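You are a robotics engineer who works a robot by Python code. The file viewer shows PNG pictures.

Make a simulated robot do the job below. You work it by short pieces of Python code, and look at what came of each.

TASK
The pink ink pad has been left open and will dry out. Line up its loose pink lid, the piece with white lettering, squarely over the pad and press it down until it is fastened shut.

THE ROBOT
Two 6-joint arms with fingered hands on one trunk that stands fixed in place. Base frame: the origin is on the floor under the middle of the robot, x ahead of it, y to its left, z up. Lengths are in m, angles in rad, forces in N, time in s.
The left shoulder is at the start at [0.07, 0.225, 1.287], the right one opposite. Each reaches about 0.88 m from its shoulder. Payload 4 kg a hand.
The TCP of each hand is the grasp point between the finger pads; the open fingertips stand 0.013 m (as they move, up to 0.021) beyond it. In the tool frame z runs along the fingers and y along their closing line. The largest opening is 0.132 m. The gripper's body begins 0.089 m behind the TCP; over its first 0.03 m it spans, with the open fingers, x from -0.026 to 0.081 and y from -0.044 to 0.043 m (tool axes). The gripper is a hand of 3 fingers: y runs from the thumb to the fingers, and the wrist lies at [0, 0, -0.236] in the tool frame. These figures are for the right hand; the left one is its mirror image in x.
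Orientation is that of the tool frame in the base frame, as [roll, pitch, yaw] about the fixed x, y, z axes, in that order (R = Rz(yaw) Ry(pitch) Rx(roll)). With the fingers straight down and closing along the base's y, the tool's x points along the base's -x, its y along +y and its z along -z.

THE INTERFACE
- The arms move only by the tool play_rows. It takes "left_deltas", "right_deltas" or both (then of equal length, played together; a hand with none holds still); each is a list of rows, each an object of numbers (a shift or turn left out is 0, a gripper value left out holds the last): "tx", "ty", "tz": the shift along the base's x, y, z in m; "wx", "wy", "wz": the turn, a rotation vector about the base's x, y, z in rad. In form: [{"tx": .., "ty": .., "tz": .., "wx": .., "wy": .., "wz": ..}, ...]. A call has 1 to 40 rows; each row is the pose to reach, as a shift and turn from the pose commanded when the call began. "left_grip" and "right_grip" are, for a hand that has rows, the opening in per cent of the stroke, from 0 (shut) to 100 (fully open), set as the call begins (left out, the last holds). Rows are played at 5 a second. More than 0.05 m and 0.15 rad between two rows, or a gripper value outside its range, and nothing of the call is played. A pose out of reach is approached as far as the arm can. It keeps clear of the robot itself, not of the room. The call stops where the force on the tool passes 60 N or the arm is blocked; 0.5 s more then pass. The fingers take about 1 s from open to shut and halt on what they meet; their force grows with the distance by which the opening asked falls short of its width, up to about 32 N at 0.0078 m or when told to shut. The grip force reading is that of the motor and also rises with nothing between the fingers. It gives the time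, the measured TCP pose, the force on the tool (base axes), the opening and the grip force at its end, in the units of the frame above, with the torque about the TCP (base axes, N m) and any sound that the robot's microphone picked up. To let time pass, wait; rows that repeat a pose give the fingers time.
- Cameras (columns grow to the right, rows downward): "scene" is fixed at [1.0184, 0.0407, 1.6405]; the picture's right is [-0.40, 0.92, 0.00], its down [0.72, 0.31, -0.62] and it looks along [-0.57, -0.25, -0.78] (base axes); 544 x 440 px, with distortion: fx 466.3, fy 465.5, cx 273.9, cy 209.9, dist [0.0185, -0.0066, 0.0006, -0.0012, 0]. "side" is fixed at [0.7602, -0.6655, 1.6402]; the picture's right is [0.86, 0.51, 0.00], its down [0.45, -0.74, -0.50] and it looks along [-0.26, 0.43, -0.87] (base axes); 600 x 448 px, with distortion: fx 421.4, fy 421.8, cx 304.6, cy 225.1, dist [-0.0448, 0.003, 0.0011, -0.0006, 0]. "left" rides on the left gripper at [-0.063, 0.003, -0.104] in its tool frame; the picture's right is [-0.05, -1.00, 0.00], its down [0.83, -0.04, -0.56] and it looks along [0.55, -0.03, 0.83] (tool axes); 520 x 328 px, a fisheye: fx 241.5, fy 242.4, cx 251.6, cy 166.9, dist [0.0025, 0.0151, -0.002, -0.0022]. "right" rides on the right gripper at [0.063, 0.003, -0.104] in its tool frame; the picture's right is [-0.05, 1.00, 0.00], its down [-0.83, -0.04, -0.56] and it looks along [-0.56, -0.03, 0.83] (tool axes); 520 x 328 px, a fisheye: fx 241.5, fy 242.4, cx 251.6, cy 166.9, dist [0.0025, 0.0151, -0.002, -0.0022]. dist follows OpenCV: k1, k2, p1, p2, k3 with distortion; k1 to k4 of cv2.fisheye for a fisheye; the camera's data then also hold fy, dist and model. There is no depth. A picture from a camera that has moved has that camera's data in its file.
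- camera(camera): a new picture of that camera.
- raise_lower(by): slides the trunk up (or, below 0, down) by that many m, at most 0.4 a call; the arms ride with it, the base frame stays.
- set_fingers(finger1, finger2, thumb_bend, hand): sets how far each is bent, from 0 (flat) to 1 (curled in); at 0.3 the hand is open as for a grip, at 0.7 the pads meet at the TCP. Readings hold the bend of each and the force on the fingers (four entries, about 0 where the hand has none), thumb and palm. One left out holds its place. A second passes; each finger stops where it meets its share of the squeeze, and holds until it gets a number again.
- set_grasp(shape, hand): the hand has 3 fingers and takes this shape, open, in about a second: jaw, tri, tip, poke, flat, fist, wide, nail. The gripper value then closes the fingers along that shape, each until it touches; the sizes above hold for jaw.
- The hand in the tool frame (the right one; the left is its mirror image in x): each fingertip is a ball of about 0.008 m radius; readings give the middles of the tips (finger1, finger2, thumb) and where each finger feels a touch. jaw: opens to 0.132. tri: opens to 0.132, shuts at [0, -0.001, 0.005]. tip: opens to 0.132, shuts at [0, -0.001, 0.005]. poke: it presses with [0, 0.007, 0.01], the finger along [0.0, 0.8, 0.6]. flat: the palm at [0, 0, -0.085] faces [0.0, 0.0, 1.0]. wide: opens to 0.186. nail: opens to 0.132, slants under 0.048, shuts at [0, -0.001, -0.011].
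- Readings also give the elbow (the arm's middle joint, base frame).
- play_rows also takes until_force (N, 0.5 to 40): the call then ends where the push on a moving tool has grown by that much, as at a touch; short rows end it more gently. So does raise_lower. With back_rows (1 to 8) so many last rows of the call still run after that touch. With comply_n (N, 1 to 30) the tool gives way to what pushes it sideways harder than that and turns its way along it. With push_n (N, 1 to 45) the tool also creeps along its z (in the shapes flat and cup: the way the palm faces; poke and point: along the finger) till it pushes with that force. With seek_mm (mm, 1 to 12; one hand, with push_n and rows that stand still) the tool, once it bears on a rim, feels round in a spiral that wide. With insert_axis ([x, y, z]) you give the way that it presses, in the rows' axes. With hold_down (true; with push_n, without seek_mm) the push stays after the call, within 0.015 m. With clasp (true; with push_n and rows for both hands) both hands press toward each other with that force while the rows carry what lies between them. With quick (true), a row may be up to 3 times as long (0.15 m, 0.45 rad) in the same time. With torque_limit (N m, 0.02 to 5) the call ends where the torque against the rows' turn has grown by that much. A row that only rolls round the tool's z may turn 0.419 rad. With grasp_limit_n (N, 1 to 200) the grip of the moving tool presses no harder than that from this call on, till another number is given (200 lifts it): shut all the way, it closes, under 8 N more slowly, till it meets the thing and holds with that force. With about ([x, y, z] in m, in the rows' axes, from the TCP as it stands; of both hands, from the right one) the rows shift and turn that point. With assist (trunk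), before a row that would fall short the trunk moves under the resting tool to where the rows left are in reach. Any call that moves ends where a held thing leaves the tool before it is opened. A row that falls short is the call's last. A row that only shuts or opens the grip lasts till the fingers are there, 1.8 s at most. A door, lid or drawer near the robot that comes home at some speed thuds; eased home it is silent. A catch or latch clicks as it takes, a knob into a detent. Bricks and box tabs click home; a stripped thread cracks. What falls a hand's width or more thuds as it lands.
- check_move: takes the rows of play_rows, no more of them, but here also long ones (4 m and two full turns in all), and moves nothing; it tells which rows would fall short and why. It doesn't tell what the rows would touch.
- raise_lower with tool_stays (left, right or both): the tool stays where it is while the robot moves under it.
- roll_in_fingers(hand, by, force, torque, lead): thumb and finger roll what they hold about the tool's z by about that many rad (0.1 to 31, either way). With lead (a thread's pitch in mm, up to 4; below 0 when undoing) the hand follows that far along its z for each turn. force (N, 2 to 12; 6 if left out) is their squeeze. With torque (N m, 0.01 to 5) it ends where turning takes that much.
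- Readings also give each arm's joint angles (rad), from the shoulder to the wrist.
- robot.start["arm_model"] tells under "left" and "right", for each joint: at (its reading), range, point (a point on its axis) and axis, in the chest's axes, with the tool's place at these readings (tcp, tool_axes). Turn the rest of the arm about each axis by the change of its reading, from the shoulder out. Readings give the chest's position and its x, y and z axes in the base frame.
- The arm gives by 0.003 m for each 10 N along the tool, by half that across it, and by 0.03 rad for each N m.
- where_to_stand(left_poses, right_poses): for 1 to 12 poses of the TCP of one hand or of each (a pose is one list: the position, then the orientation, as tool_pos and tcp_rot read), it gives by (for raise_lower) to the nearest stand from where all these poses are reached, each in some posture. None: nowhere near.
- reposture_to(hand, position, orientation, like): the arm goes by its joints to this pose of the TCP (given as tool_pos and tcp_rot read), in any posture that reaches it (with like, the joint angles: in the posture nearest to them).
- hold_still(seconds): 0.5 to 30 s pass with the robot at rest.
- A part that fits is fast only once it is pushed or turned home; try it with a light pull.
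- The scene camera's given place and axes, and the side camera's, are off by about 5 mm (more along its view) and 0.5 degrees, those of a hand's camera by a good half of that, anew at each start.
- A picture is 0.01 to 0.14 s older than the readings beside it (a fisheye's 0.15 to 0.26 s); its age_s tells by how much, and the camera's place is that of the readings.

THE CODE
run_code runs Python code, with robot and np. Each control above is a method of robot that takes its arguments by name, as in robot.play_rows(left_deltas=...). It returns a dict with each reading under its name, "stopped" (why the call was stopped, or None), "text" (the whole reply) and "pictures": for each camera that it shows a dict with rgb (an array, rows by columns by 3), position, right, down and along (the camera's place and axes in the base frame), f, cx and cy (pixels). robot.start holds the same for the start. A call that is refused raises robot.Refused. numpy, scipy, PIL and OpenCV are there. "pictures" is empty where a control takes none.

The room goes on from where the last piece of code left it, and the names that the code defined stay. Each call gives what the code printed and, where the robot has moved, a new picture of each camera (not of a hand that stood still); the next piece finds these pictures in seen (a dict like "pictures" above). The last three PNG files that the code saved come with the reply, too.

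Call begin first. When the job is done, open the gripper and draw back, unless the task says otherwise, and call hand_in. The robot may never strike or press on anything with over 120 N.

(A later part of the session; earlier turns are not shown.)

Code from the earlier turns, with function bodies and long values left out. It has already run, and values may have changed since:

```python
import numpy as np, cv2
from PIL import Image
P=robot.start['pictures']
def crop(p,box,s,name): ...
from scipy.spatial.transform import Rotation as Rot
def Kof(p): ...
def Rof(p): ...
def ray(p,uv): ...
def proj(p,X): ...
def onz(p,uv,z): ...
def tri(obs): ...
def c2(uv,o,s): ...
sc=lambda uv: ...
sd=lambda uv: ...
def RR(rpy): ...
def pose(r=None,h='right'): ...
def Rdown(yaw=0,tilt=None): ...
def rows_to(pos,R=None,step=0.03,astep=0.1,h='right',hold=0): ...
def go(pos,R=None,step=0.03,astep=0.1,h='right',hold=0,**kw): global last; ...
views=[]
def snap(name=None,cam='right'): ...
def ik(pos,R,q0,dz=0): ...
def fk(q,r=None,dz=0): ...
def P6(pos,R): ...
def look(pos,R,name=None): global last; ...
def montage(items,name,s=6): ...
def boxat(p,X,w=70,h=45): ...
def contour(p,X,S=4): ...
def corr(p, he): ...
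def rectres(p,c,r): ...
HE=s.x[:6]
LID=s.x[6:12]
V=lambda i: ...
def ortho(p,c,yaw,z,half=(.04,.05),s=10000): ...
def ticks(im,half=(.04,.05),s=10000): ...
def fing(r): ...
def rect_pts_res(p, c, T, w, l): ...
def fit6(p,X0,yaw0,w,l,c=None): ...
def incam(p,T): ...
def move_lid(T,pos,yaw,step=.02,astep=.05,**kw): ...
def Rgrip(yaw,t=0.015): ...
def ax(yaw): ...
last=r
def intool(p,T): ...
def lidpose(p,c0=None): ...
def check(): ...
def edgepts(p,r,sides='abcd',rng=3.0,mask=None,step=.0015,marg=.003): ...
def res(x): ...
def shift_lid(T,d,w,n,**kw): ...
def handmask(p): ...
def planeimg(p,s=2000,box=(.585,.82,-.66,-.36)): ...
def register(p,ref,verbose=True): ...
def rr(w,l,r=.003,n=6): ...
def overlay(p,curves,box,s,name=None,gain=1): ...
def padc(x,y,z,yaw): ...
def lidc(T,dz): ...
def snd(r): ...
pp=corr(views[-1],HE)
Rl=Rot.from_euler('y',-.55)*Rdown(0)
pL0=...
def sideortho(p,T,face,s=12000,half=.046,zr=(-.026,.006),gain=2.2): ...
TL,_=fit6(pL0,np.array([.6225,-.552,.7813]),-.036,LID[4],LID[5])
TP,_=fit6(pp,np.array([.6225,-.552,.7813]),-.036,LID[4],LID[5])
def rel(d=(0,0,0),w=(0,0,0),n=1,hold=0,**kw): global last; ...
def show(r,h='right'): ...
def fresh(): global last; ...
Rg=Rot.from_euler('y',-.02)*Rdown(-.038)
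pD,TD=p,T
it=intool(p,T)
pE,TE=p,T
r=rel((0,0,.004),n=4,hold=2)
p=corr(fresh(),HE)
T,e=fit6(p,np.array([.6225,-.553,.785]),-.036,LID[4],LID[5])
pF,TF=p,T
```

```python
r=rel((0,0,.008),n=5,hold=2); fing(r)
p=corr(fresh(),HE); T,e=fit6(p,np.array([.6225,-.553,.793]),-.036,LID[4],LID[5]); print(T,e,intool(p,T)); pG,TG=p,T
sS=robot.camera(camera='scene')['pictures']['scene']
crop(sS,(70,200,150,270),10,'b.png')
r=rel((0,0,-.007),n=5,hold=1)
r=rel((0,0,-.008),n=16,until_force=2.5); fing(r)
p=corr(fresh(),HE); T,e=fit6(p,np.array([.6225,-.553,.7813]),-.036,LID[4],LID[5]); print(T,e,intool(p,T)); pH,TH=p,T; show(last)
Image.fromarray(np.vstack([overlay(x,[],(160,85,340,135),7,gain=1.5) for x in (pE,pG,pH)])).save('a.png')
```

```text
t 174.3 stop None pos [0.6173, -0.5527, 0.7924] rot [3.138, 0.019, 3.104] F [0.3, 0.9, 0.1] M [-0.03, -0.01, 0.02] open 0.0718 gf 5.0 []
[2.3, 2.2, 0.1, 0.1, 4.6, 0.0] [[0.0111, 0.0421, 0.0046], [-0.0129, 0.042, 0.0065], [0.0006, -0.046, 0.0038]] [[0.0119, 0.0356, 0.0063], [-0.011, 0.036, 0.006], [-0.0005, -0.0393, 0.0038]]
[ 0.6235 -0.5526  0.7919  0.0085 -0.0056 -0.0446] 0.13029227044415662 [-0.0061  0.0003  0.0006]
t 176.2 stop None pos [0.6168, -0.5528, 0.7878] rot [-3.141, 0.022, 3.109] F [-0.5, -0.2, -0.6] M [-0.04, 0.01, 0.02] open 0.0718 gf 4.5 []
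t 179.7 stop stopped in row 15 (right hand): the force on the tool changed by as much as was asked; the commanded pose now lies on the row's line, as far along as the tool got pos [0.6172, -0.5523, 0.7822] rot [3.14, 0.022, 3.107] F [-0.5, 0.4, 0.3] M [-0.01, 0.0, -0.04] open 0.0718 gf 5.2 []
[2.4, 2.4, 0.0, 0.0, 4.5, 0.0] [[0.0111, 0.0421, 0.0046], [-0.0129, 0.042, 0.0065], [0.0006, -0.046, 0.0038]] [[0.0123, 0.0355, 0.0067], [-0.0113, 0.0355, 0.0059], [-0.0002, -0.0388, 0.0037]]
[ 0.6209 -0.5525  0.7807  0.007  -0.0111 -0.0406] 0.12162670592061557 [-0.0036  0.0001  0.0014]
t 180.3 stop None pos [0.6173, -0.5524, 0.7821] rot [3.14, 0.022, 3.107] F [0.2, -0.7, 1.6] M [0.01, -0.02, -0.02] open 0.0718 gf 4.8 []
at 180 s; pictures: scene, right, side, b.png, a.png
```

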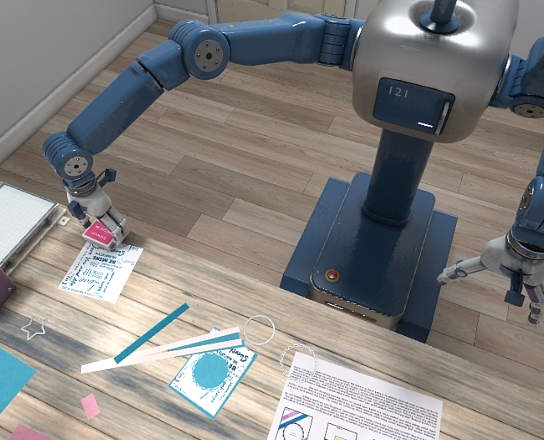

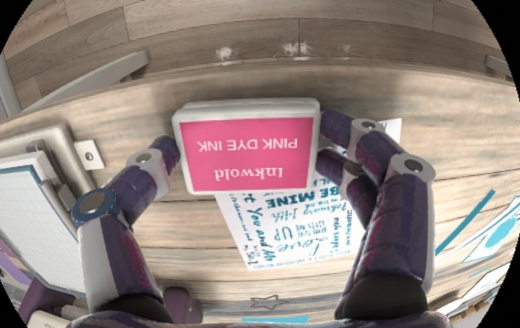

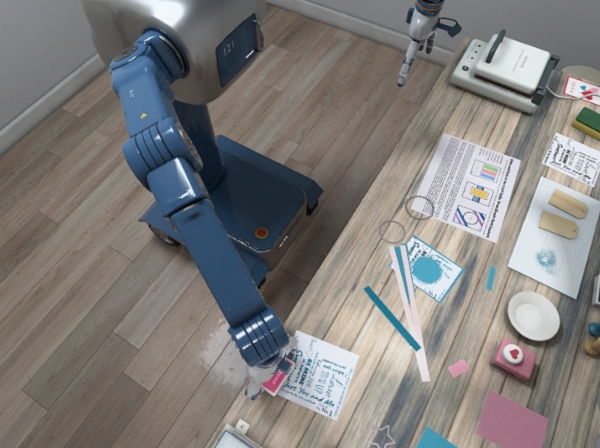

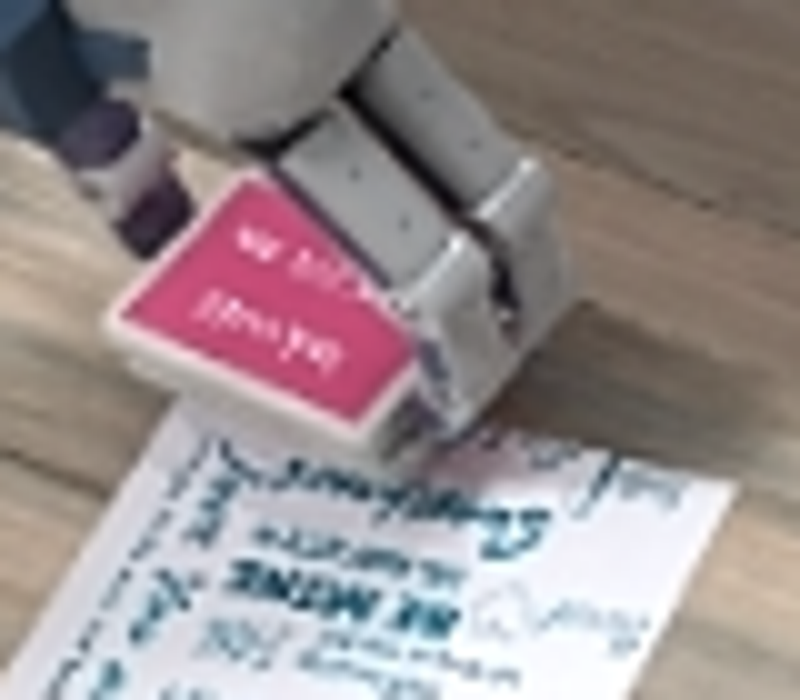

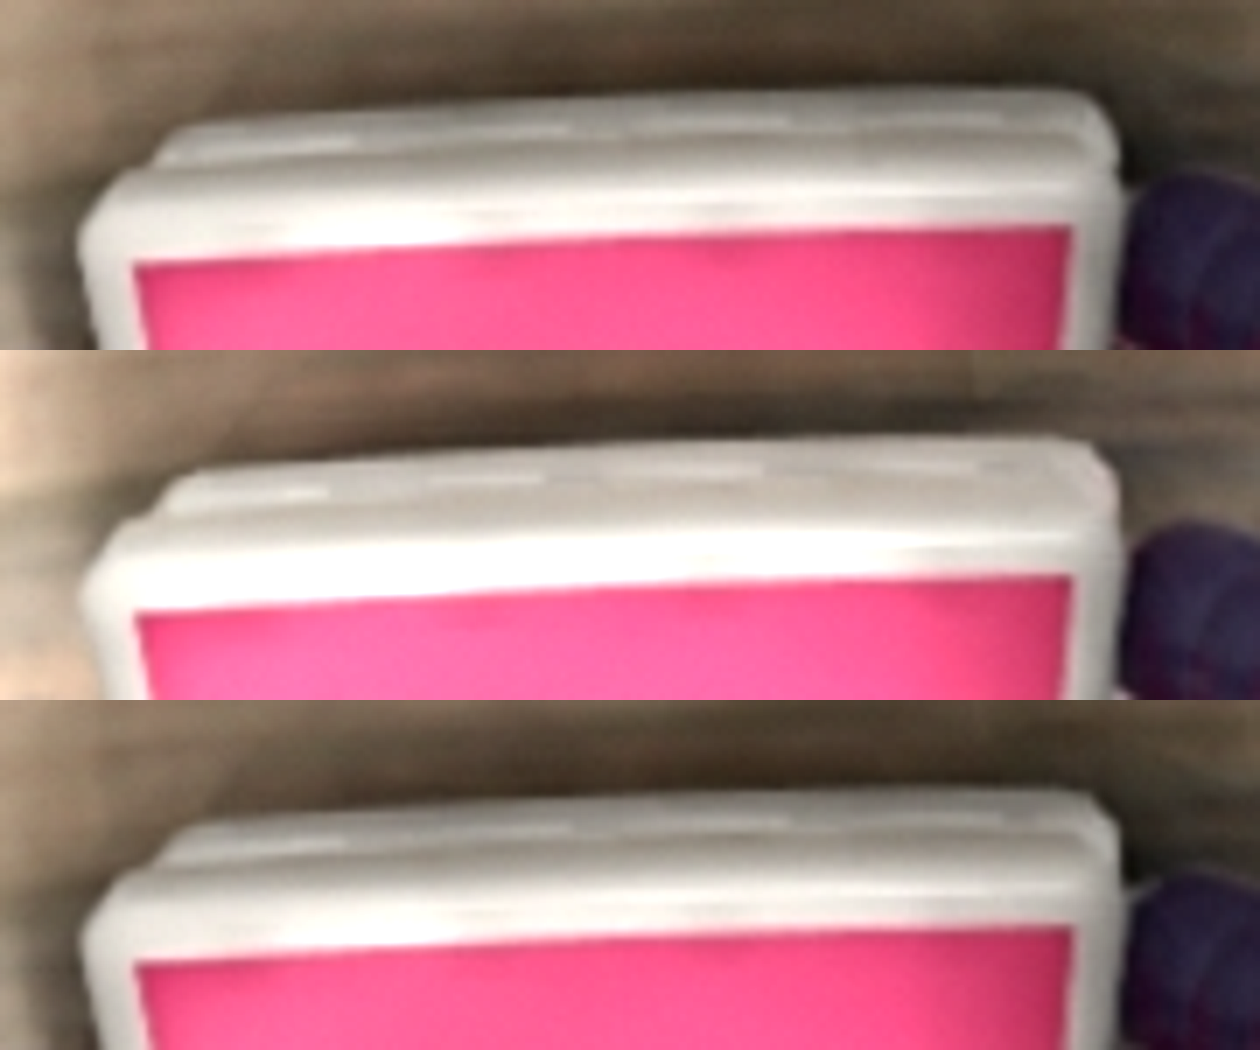

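```python
r=rel(hold=6,right_grip=66); fing(r)
r=rel((0,0,.035),n=5,hold=1)
p=corr(fresh(),HE); T,e=fit6(p,np.array([.6225,-.553,.7813]),-.036,LID[4],LID[5]); print(T,e); pI,TI=p,T
r=rel(hold=7,right_grip=4,grasp_limit_n=200); fing(r)
r=go([T[0]-.001,T[1]+.001,.802],Rg,step=.005,hold=2)
r=rel((0,0,-.012),n=20,until_force=3); fing(r)
for F in (6,12,20):
    r=rel(hold=10,push_n=F); print(r['right_finger forces'])
p=corr(fresh(),HE); show(last)
crop(p,(130,60,380,220),5,'a.png')
```

```text
t 182.6 stop None pos [0.6174, -0.5524, 0.7818] rot [-3.141, 0.022, 3.107] F [0.0, 0.4, 0.3] M [0.0, 0.01, -0.01] open 0.0854 gf 0.2 []
[0.0, 0.2, 0.1, 0.0, 0.1, 0.0] [[0.0118, 0.0503, 0.0065], [-0.0123, 0.0507, 0.0061], [-0.0002, -0.053, 0.0041]] None
t 184.0 stop None pos [0.6172, -0.5526, 0.8168] rot [-3.141, 0.022, 3.109] F [-0.4, 0.0, -0.2] M [-0.01, 0.0, 0.05] open 0.0854 gf 0.1 []
[ 0.6218 -0.5527  0.7817  0.0113 -0.0088 -0.0368] 0.13819277443557595
t 187.8 stop None pos [0.617, -0.5527, 0.8165] rot [-3.141, 0.022, 3.109] F [1.9, 0.5, -0.8] M [0.01, 0.0, 0.01] open 0.0059 gf 0.1 []
[0.0, 0.0, 0.0, 0.1, 0.1, 0.0] [[0.0127, 0.0099, 0.0057], [-0.0112, 0.0108, 0.0047], [0.0004, -0.011, 0.0037]] None
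t 189.1 stop None pos [0.6211, -0.5512, 0.8024] rot [3.14, 0.02, 3.107] F [-1.0, 0.3, 0.2] M [-0.03, 0.0, 0.0] open 0.0059 gf 0.1 []
t 192.9 stop stopped in row 16 (right hand): the force on the tool changed by as much as was asked; the commanded pose now lies on the row's line, as far along as the tool got pos [0.6212, -0.5512, 0.7939] rot [3.14, 0.02, 3.107] F [-0.7, 0.3, 0.2] M [-0.02, 0.0, 0.02] open 0.0059 gf 0.1 []
[0.0, 0.2, 0.1, 0.0, 0.1, 0.0] [[0.0127, 0.0099, 0.0057], [-0.0112, 0.0108, 0.0047], [0.0004, -0.011, 0.0037]] None
t 195.3 stop None pos [0.6212, -0.5512, 0.7936] rot [-3.141, 0.02, 3.107] F [-1.4, 0.7, 5.2] M [0.03, 0.07, -0.02] open 0.005 gf 0.2 []
[2.6, 0.2, 0.0, 0.0, 2.5, 0.0]
t 197.8 stop None pos [0.621, -0.5508, 0.7935] rot [-3.137, 0.026, 3.108] F [-0.7, -0.6, 11.8] M [-0.03, 0.14, 0.01] open 0.0051 gf 0.1 []
[6.5, 0.0, 0.1, 0.0, 5.8, 0.1]
t 200.2 stop None pos [0.6206, -0.5505, 0.7947] rot [-3.136, 0.026, 3.107] F [-1.8, -0.2, 20.5] M [-0.09, 0.19, 0.02] open 0.0053 gf 0.1 []
[7.8, 1.4, 0.1, 0.0, 11.0, 0.0]
t 200.8 stop None pos [0.6206, -0.5505, 0.7947] rot [-3.136, 0.026, 3.107] F [-2.0, -1.2, 20.2] M [-0.05, 0.14, -0.02] open 0.0053 gf 0.1 []
at 201 s; pictures: scene, right, side, a.png
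```

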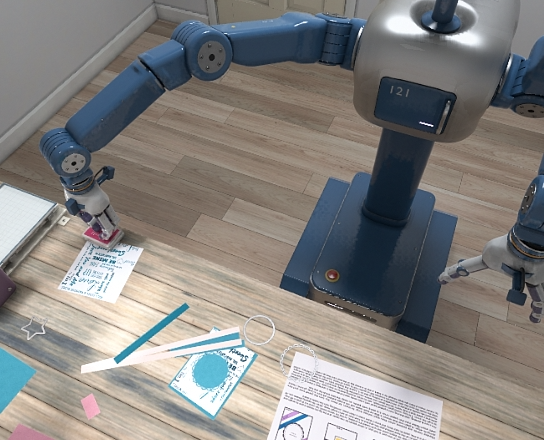

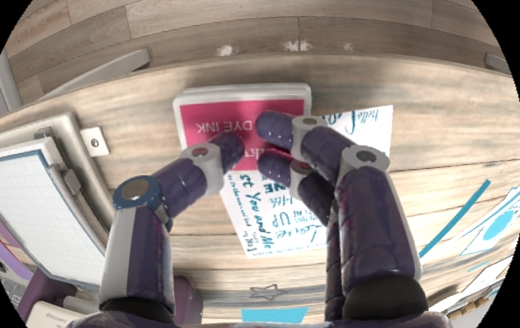

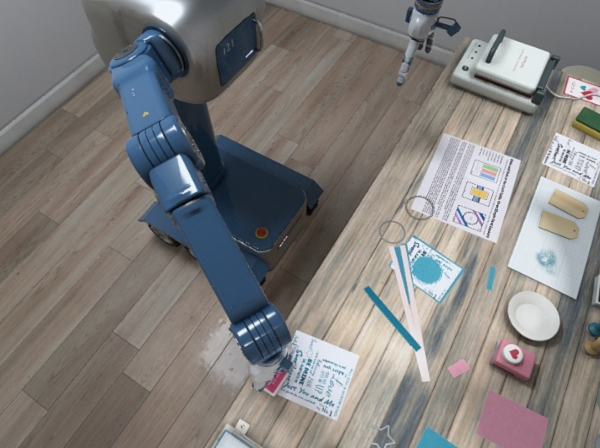

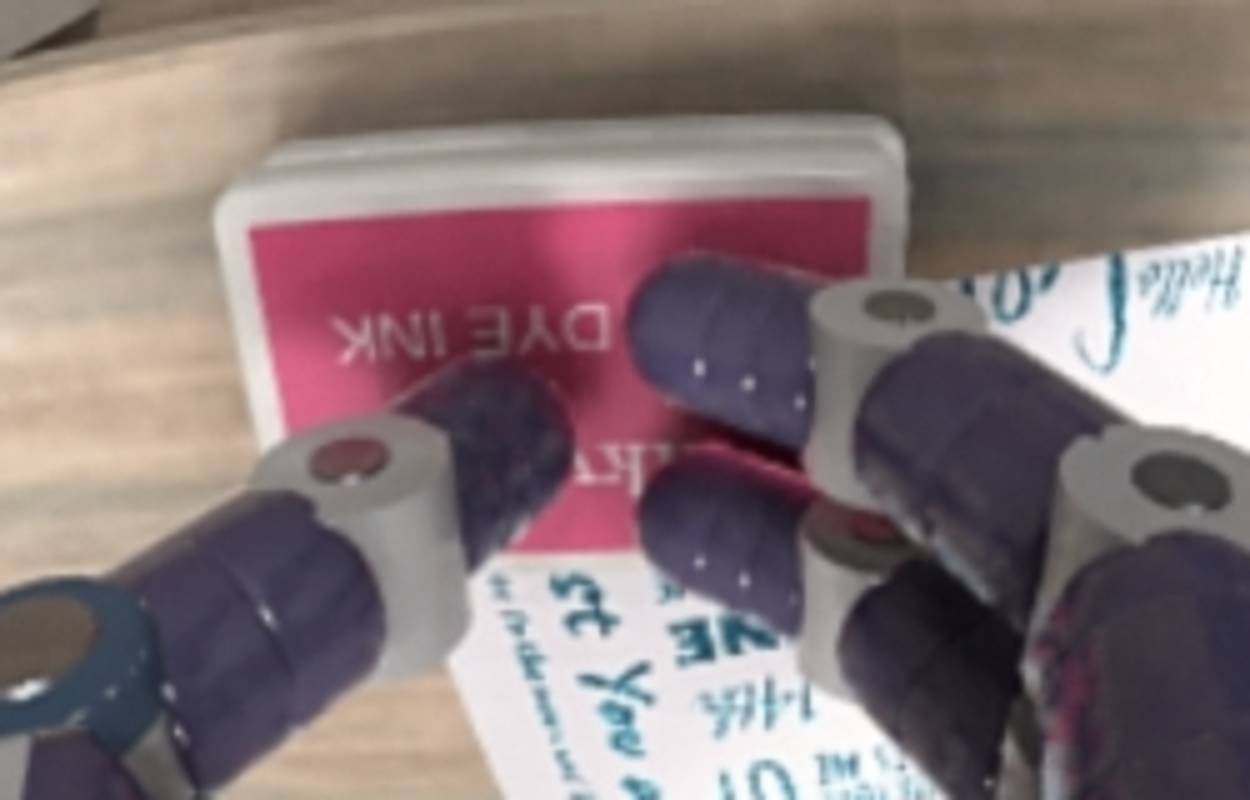

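```python
r=rel(hold=9,push_n=30); print(r['right_finger forces'])
r=rel((0,0,.012),n=8,hold=1)
r=rel((0,0,.03),n=3,hold=1)
r=rel(hold=5,right_grip=85)
go([.585,-.55,.83],Rl,hold=1)
look([.585,-.552,.795],Rl)
pL1=corr(views[-1],HE); crop(pL1,boxat(pL1,[.615,-.551,.772],75,45),8,'a.png')
TL1,e=fit6(pL1,np.array([.6225,-.552,.7813]),-.036,LID[4],LID[5]); print(TL1,e)
Image.fromarray(np.vstack([sideortho(pL0,TL,'-x'),sideortho(pL1,TL1,'-x')])).save('b.png')
```

```text
t 202.9 stop None pos [0.6206, -0.5507, 0.7946] rot [-3.132, 0.028, 3.105] F [-1.3, -3.6, 31.0] M [-0.18, 0.28, 0.01] open 0.0048 gf 0.1 []
[11.0, 0.0, 0.1, 0.1, 19.9, 0.0]
t 204.9 stop None pos [0.6207, -0.5503, 0.7949] rot [-3.14, 0.021, 3.099] F [-0.6, -0.4, 9.2] M [-0.01, 0.12, 0.0] open 0.0053 gf 0.1 []
t 206.1 stop None pos [0.6212, -0.5514, 0.8198] rot [3.14, 0.02, 3.103] F [0.6, 0.4, 0.1] M [0.01, -0.03, 0.03] open 0.0057 gf 0.1 []
t 208.5 stop None pos [0.6212, -0.5514, 0.8194] rot [3.141, 0.02, 3.103] F [0.5, -0.3, 0.6] M [0.02, -0.02, -0.03] open 0.1121 gf 0.1 []
t 210.5 stop None pos [0.5862, -0.5511, 0.83] rot [3.14, 0.55, -3.14] F [-0.1, 0.5, 0.2] M [0.01, 0.02, -0.03] open 0.1121 gf 0.0 []
t 211.5 stop None pos [0.5844, -0.5518, 0.7938] rot [3.14, 0.55, -3.14] F [0.1, -0.4, 0.1] M [0.02, 0.0, 0.04] open 0.1121 gf 0.1 []
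[ 0.62   -0.5502  0.7818 -0.0035  0.0007 -0.0537] 0.315873994859065
at 212 s; pictures: scene, right, side, a.png, b.png
```

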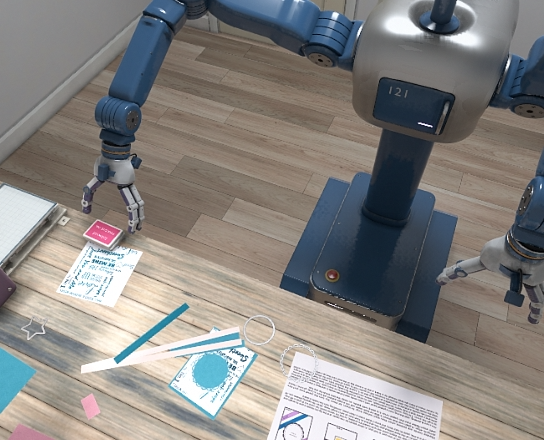

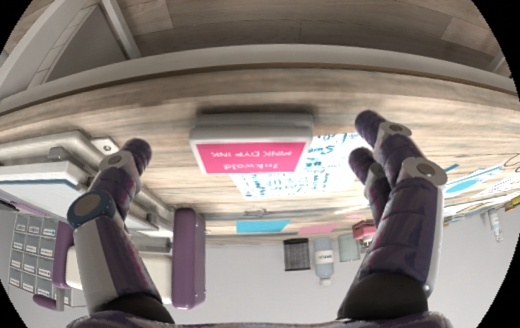

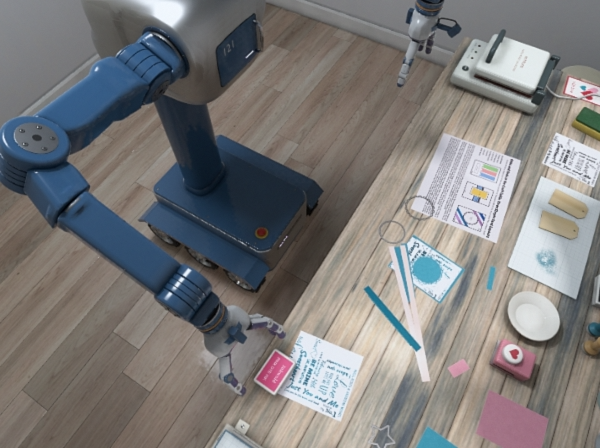

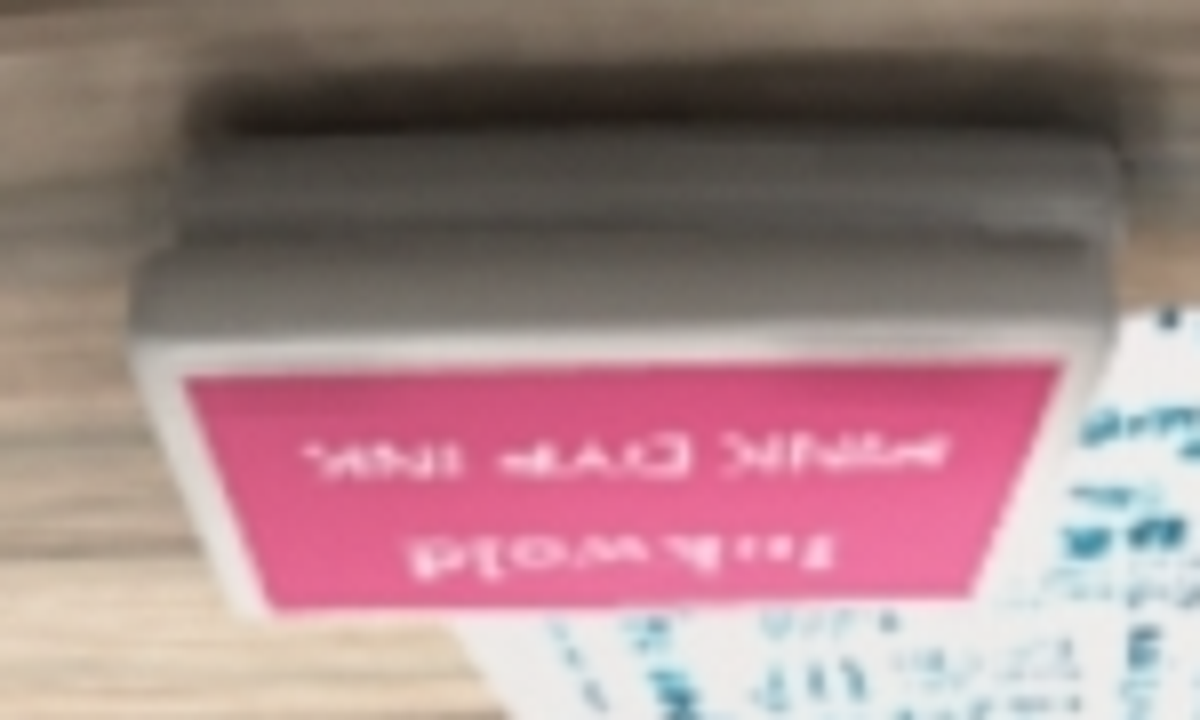

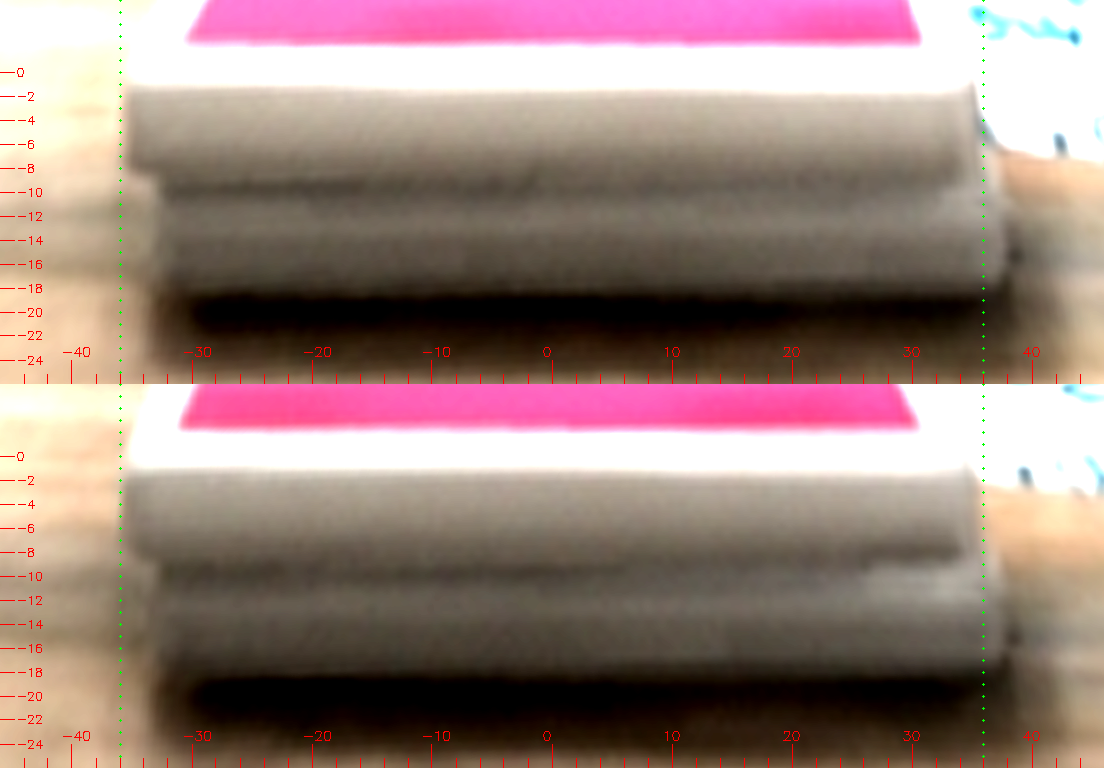

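```python
go([.585,-.55,.83],Rl,hold=0)
Rg=Rot.from_euler('y',-.02)*Rdown(-.045)
go([.612,-.551,.825],Rg,hold=1,right_grip=66)
go([.616,-.551,.80],Rg,step=.01,hold=2)
X0=np.array([.621,-.551,.7813])
p=corr(fresh(),HE); T,e=fit6(p,X0,-.045,LID[4],LID[5]); print(T,e,intool(p,T))
it=intool(p,T)
r=rel((0,float(np.clip(it[1],-.003,.003)),.783-pose()[0][2]),n=6,hold=2)
r=rel(hold=9,right_grip=0,grasp_limit_n=5); fing(r)
p=corr(fresh(),HE); T,e=fit6(p,X0,-.045,LID[4],LID[5]); print(T,e,intool(p,T)); pE=p
r=rel((0,0,.007),n=5,hold=2); fing(r)
p=corr(fresh(),HE); T,e=fit6(p,X0+[0,0,.006],-.045,LID[4],LID[5]); print(T,e,intool(p,T)); pG=p
r=rel((0,0,-.011),n=22,until_force=2.5); fing(r)
p=corr(fresh(),HE); T,e=fit6(p,X0,-.045,LID[4],LID[5]); print(T,e,intool(p,T)); pH=p; show(last)
Image.fromarray(np.vstack([overlay(x,[],(160,80,340,130),7,gain=1.5) for x in (pE,pG,pH)])).save('a.png')
```

```text
t 212.8 stop None pos [0.5847, -0.5497, 0.8307] rot [3.138, 0.552, 3.137] F [0.0, 1.0, 0.1] M [-0.01, -0.02, 0.0] open 0.1121 gf 0.0 []
t 214.7 stop None pos [0.6107, -0.5503, 0.8243] rot [-3.139, 0.013, 3.098] F [0.1, -0.5, 0.6] M [0.03, -0.02, 0.02] open 0.0846 gf 0.0 []
t 215.7 stop None pos [0.6172, -0.5512, 0.8011] rot [-3.139, 0.025, 3.092] F [0.6, -0.2, 0.6] M [0.02, 0.0, 0.02] open 0.0846 gf 0.1 []
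[ 0.6218 -0.5516  0.7821  0.0071 -0.0099 -0.0467] 0.12886520289039416 [-0.0043 -0.0001  0.0194]
t 218.0 stop None pos [0.6165, -0.5524, 0.7817] rot [-3.139, 0.025, 3.092] F [-0.3, -0.2, 0.7] M [0.0, 0.02, 0.0] open 0.0846 gf 0.0 []
t 220.8 stop None pos [0.6165, -0.5523, 0.7818] rot [-3.139, 0.025, 3.092] F [-0.1, 0.0, 0.7] M [0.02, -0.02, -0.03] open 0.0703 gf 4.7 []
[3.8, 1.4, 0.1, 0.0, 5.2, 0.0] [[0.0118, 0.0401, 0.0055], [-0.0127, 0.0413, 0.0056], [-0.0007, -0.0482, 0.0039]] [[0.0116, 0.0341, 0.0065], [-0.0121, 0.0341, 0.0056], [-0.0001, -0.041, 0.004]]
[ 0.6208 -0.5535  0.7809  0.0028 -0.0098 -0.0419] 0.1340164947162476 [-0.0044 -0.0009  0.001 ]
t 222.9 stop None pos [0.617, -0.552, 0.7886] rot [-3.139, 0.025, 3.092] F [0.0, 0.0, 0.4] M [0.06, -0.01, 0.03] open 0.0703 gf 4.6 []
[3.8, 1.5, 0.1, 0.0, 5.1, 0.0] [[0.0118, 0.0401, 0.0055], [-0.0127, 0.0413, 0.0056], [-0.0007, -0.0482, 0.0039]] [[0.0106, 0.0339, 0.006], [-0.0125, 0.0338, 0.0053], [0.0, -0.0416, 0.004]]
[ 0.6204 -0.5531  0.7859  0.0016 -0.0005 -0.0407] 0.13526278865619126 [-0.0036 -0.0007  0.0029]
t 227.8 stop stopped in row 19 (right hand): the force on the tool changed by as much as was asked; the commanded pose now lies on the row's line, as far along as the tool got pos [0.6172, -0.5515, 0.7836] rot [-3.139, 0.025, 3.092] F [-0.3, 0.0, 0.6] M [0.01, 0.01, -0.01] open 0.0703 gf 5.9 []
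[3.9, 1.4, 0.0, 0.0, 5.4, 0.1] [[0.0125, 0.0401, 0.0052], [-0.0127, 0.0413, 0.0056], [-0.0007, -0.0482, 0.0039]] [[0.0109, 0.0342, 0.006], [-0.0111, 0.0339, 0.006], [-0.0003, -0.0412, 0.0037]]
[ 0.6223 -0.5534  0.7799  0.0054 -0.01   -0.0382] 0.13933881459472758 [-0.005  -0.0018  0.0038]
t 228.4 stop None pos [0.6173, -0.5514, 0.7835] rot [-3.139, 0.025, 3.092] F [0.6, 0.2, 1.3] M [0.0, -0.02, 0.0] open 0.0703 gf 4.7 []
at 228 s; pictures: scene, right, side, a.png
```

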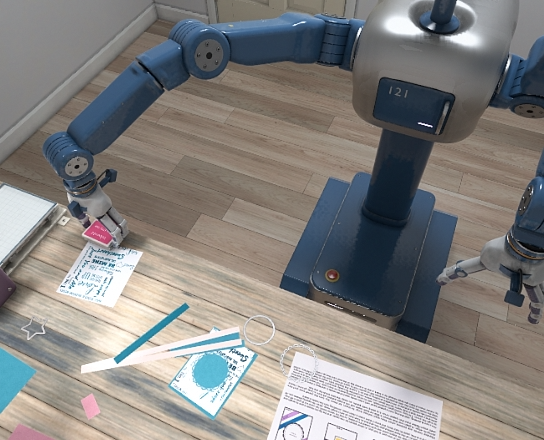

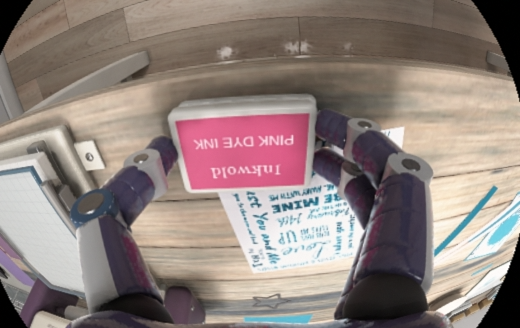

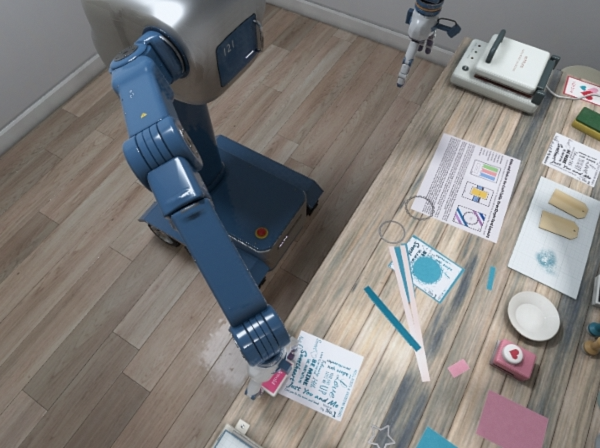

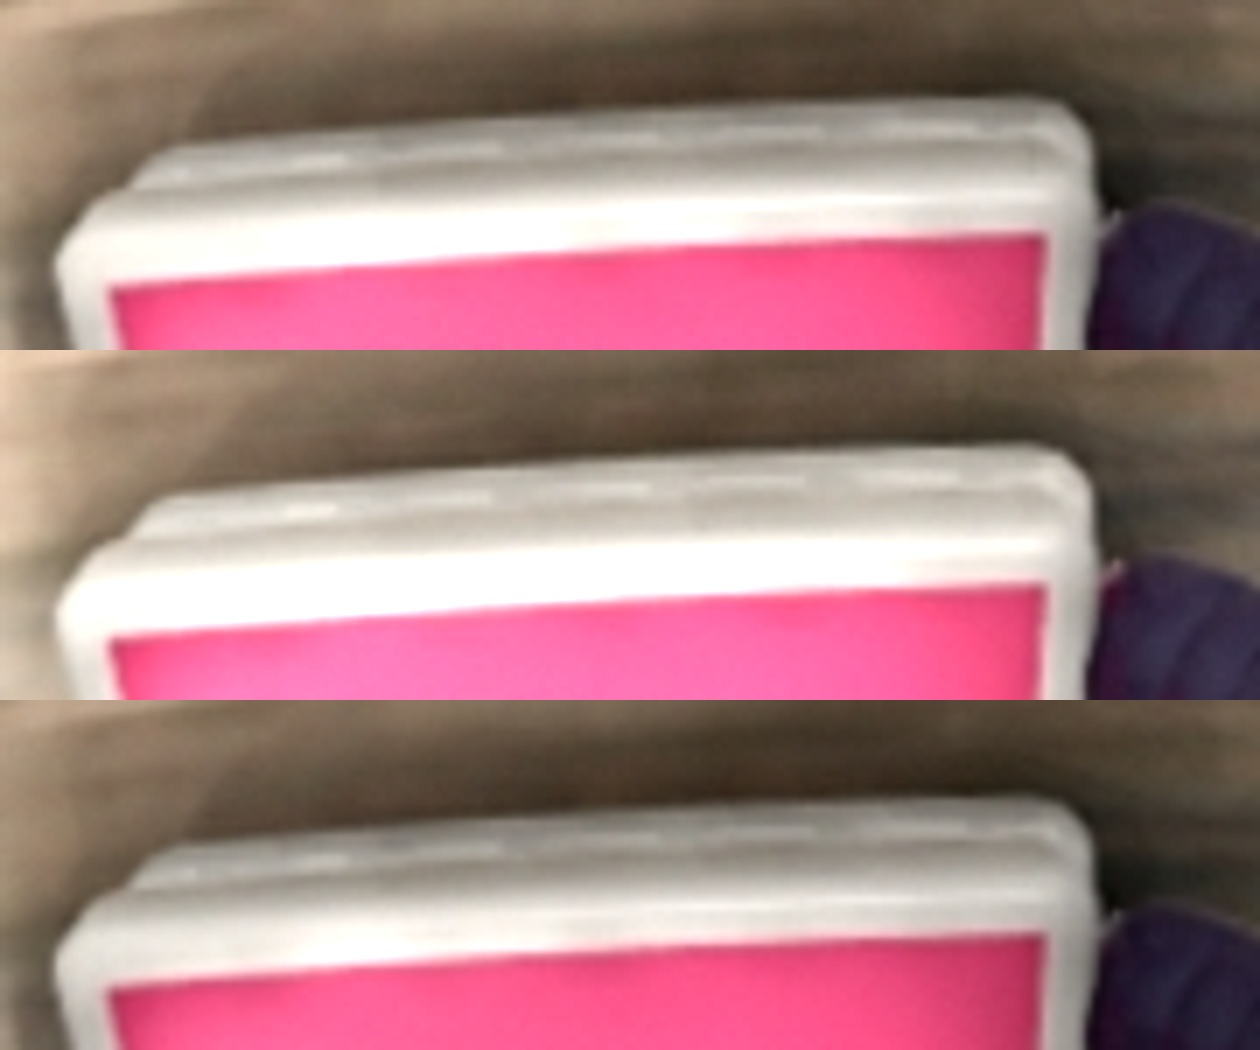

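```python
r=rel(hold=6,right_grip=68)
r=rel((0,0,.05),n=5,hold=1)
r=go([.52,-.48,.94],Rdown(0),hold=2,right_grip=100,grasp_limit_n=200)
r=robot.hold_still(seconds=2); last=r; show(r)
a=robot.camera(camera='side')['pictures']['side']; b=robot.camera(camera='scene')['pictures']['scene']
top=np.hstack([P['side']['rgb'][290:440,230:400],a['rgb'][290:440,230:400]])
bot=np.hstack([P['scene']['rgb'][190:340,20:190],b['rgb'][190:340,20:190]])
Image.fromarray(np.vstack([top,bot])).resize((1360,1200),Image.BICUBIC).save('a.png')
```

```text
t 230.7 stop None pos [0.6175, -0.5515, 0.7832] rot [-3.139, 0.025, 3.092] F [0.4, 0.0, -0.4] M [-0.01, -0.01, 0.04] open 0.0895 gf 0.0 []
t 232.3 stop None pos [0.6173, -0.5519, 0.8323] rot [-3.139, 0.025, 3.092] F [-1.2, 0.4, -0.1] M [0.01, -0.02, -0.04] open 0.0895 gf 0.1 []
t 234.2 stop None pos [0.5205, -0.4791, 0.9403] rot [-3.137, 0.0, -3.137] F [0.6, 0.7, -0.1] M [0.01, 0.02, 0.0] open 0.1313 gf 0.1 []
t 236.2 stop None pos [0.5205, -0.4792, 0.9403] rot [-3.137, 0.0, -3.137] F [0.1, 0.4, -0.4] M [0.04, 0.02, 0.01] open 0.1313 gf 0.1 []
at 236 s; pictures: scene, right, side, a.png
```

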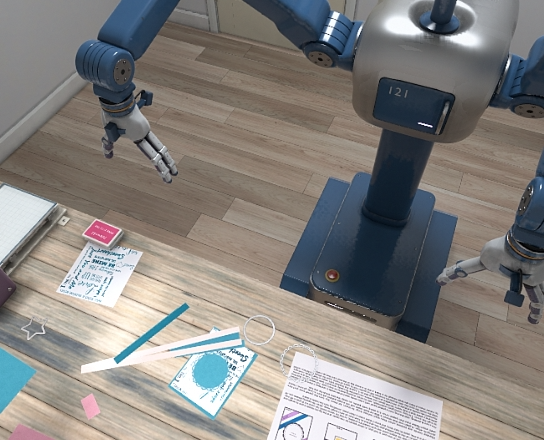

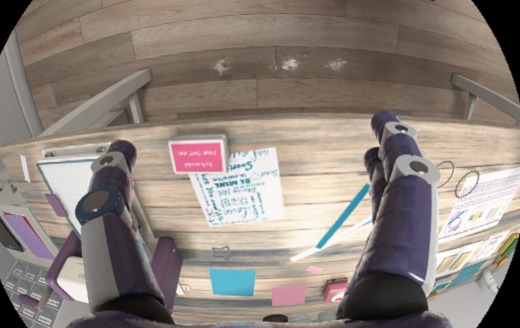

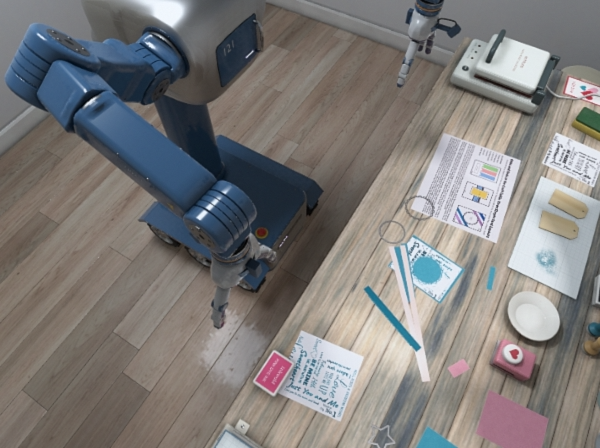

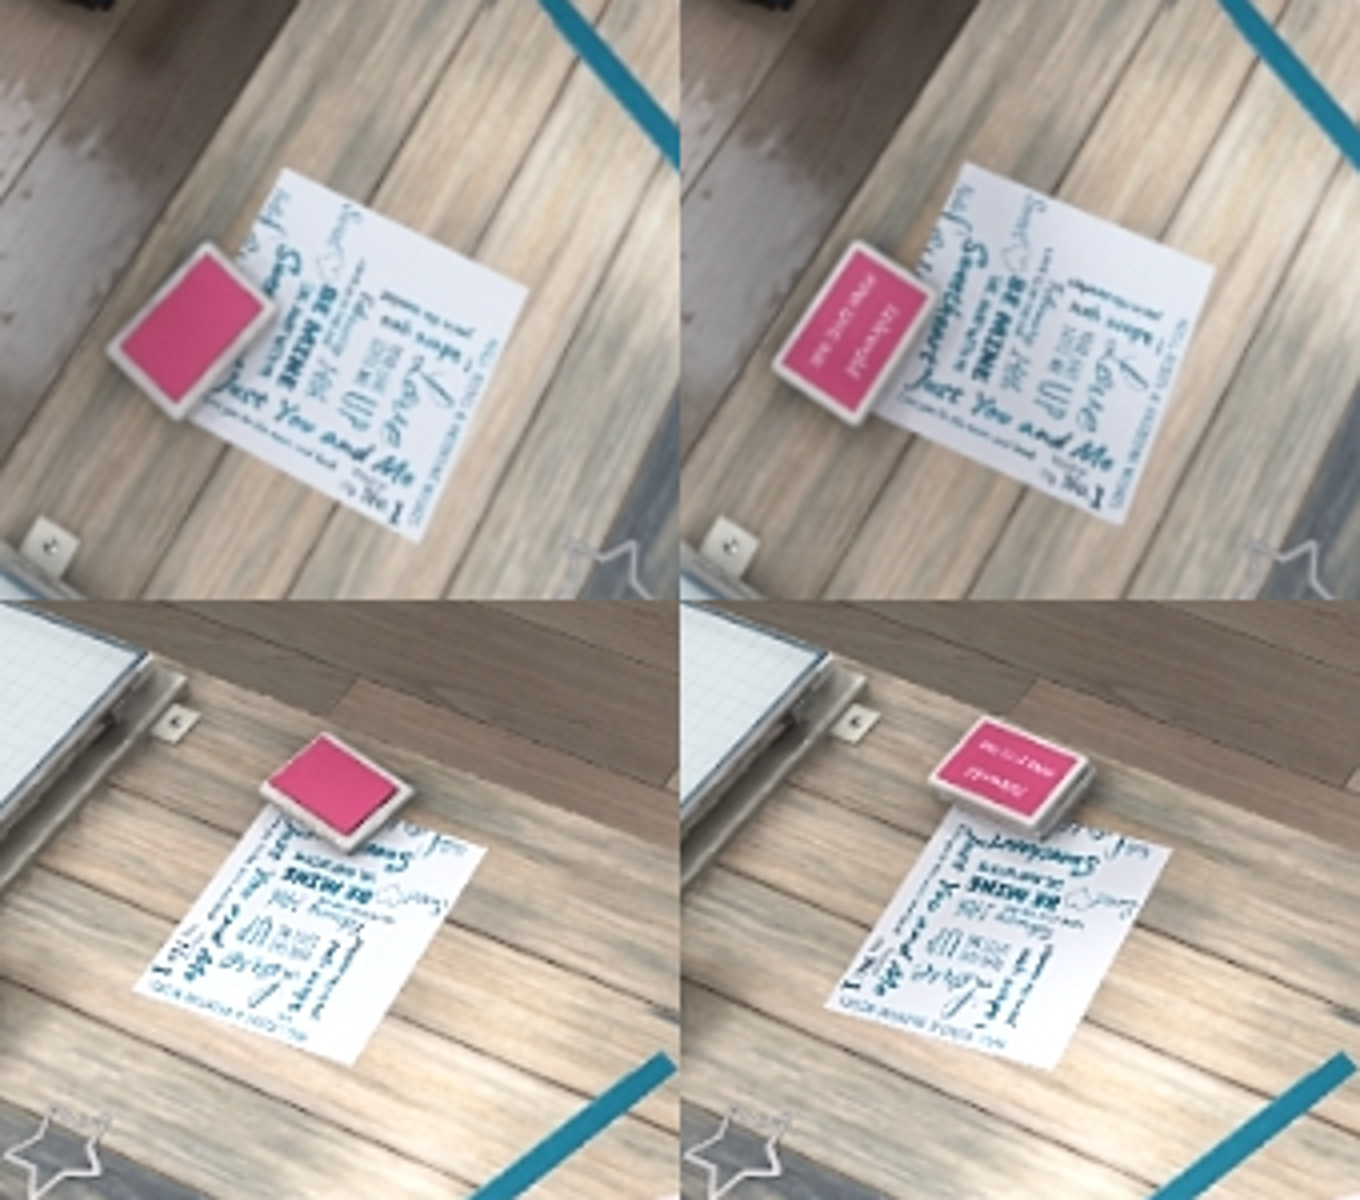

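Request:
hand_in()

```text
Handed in.
```

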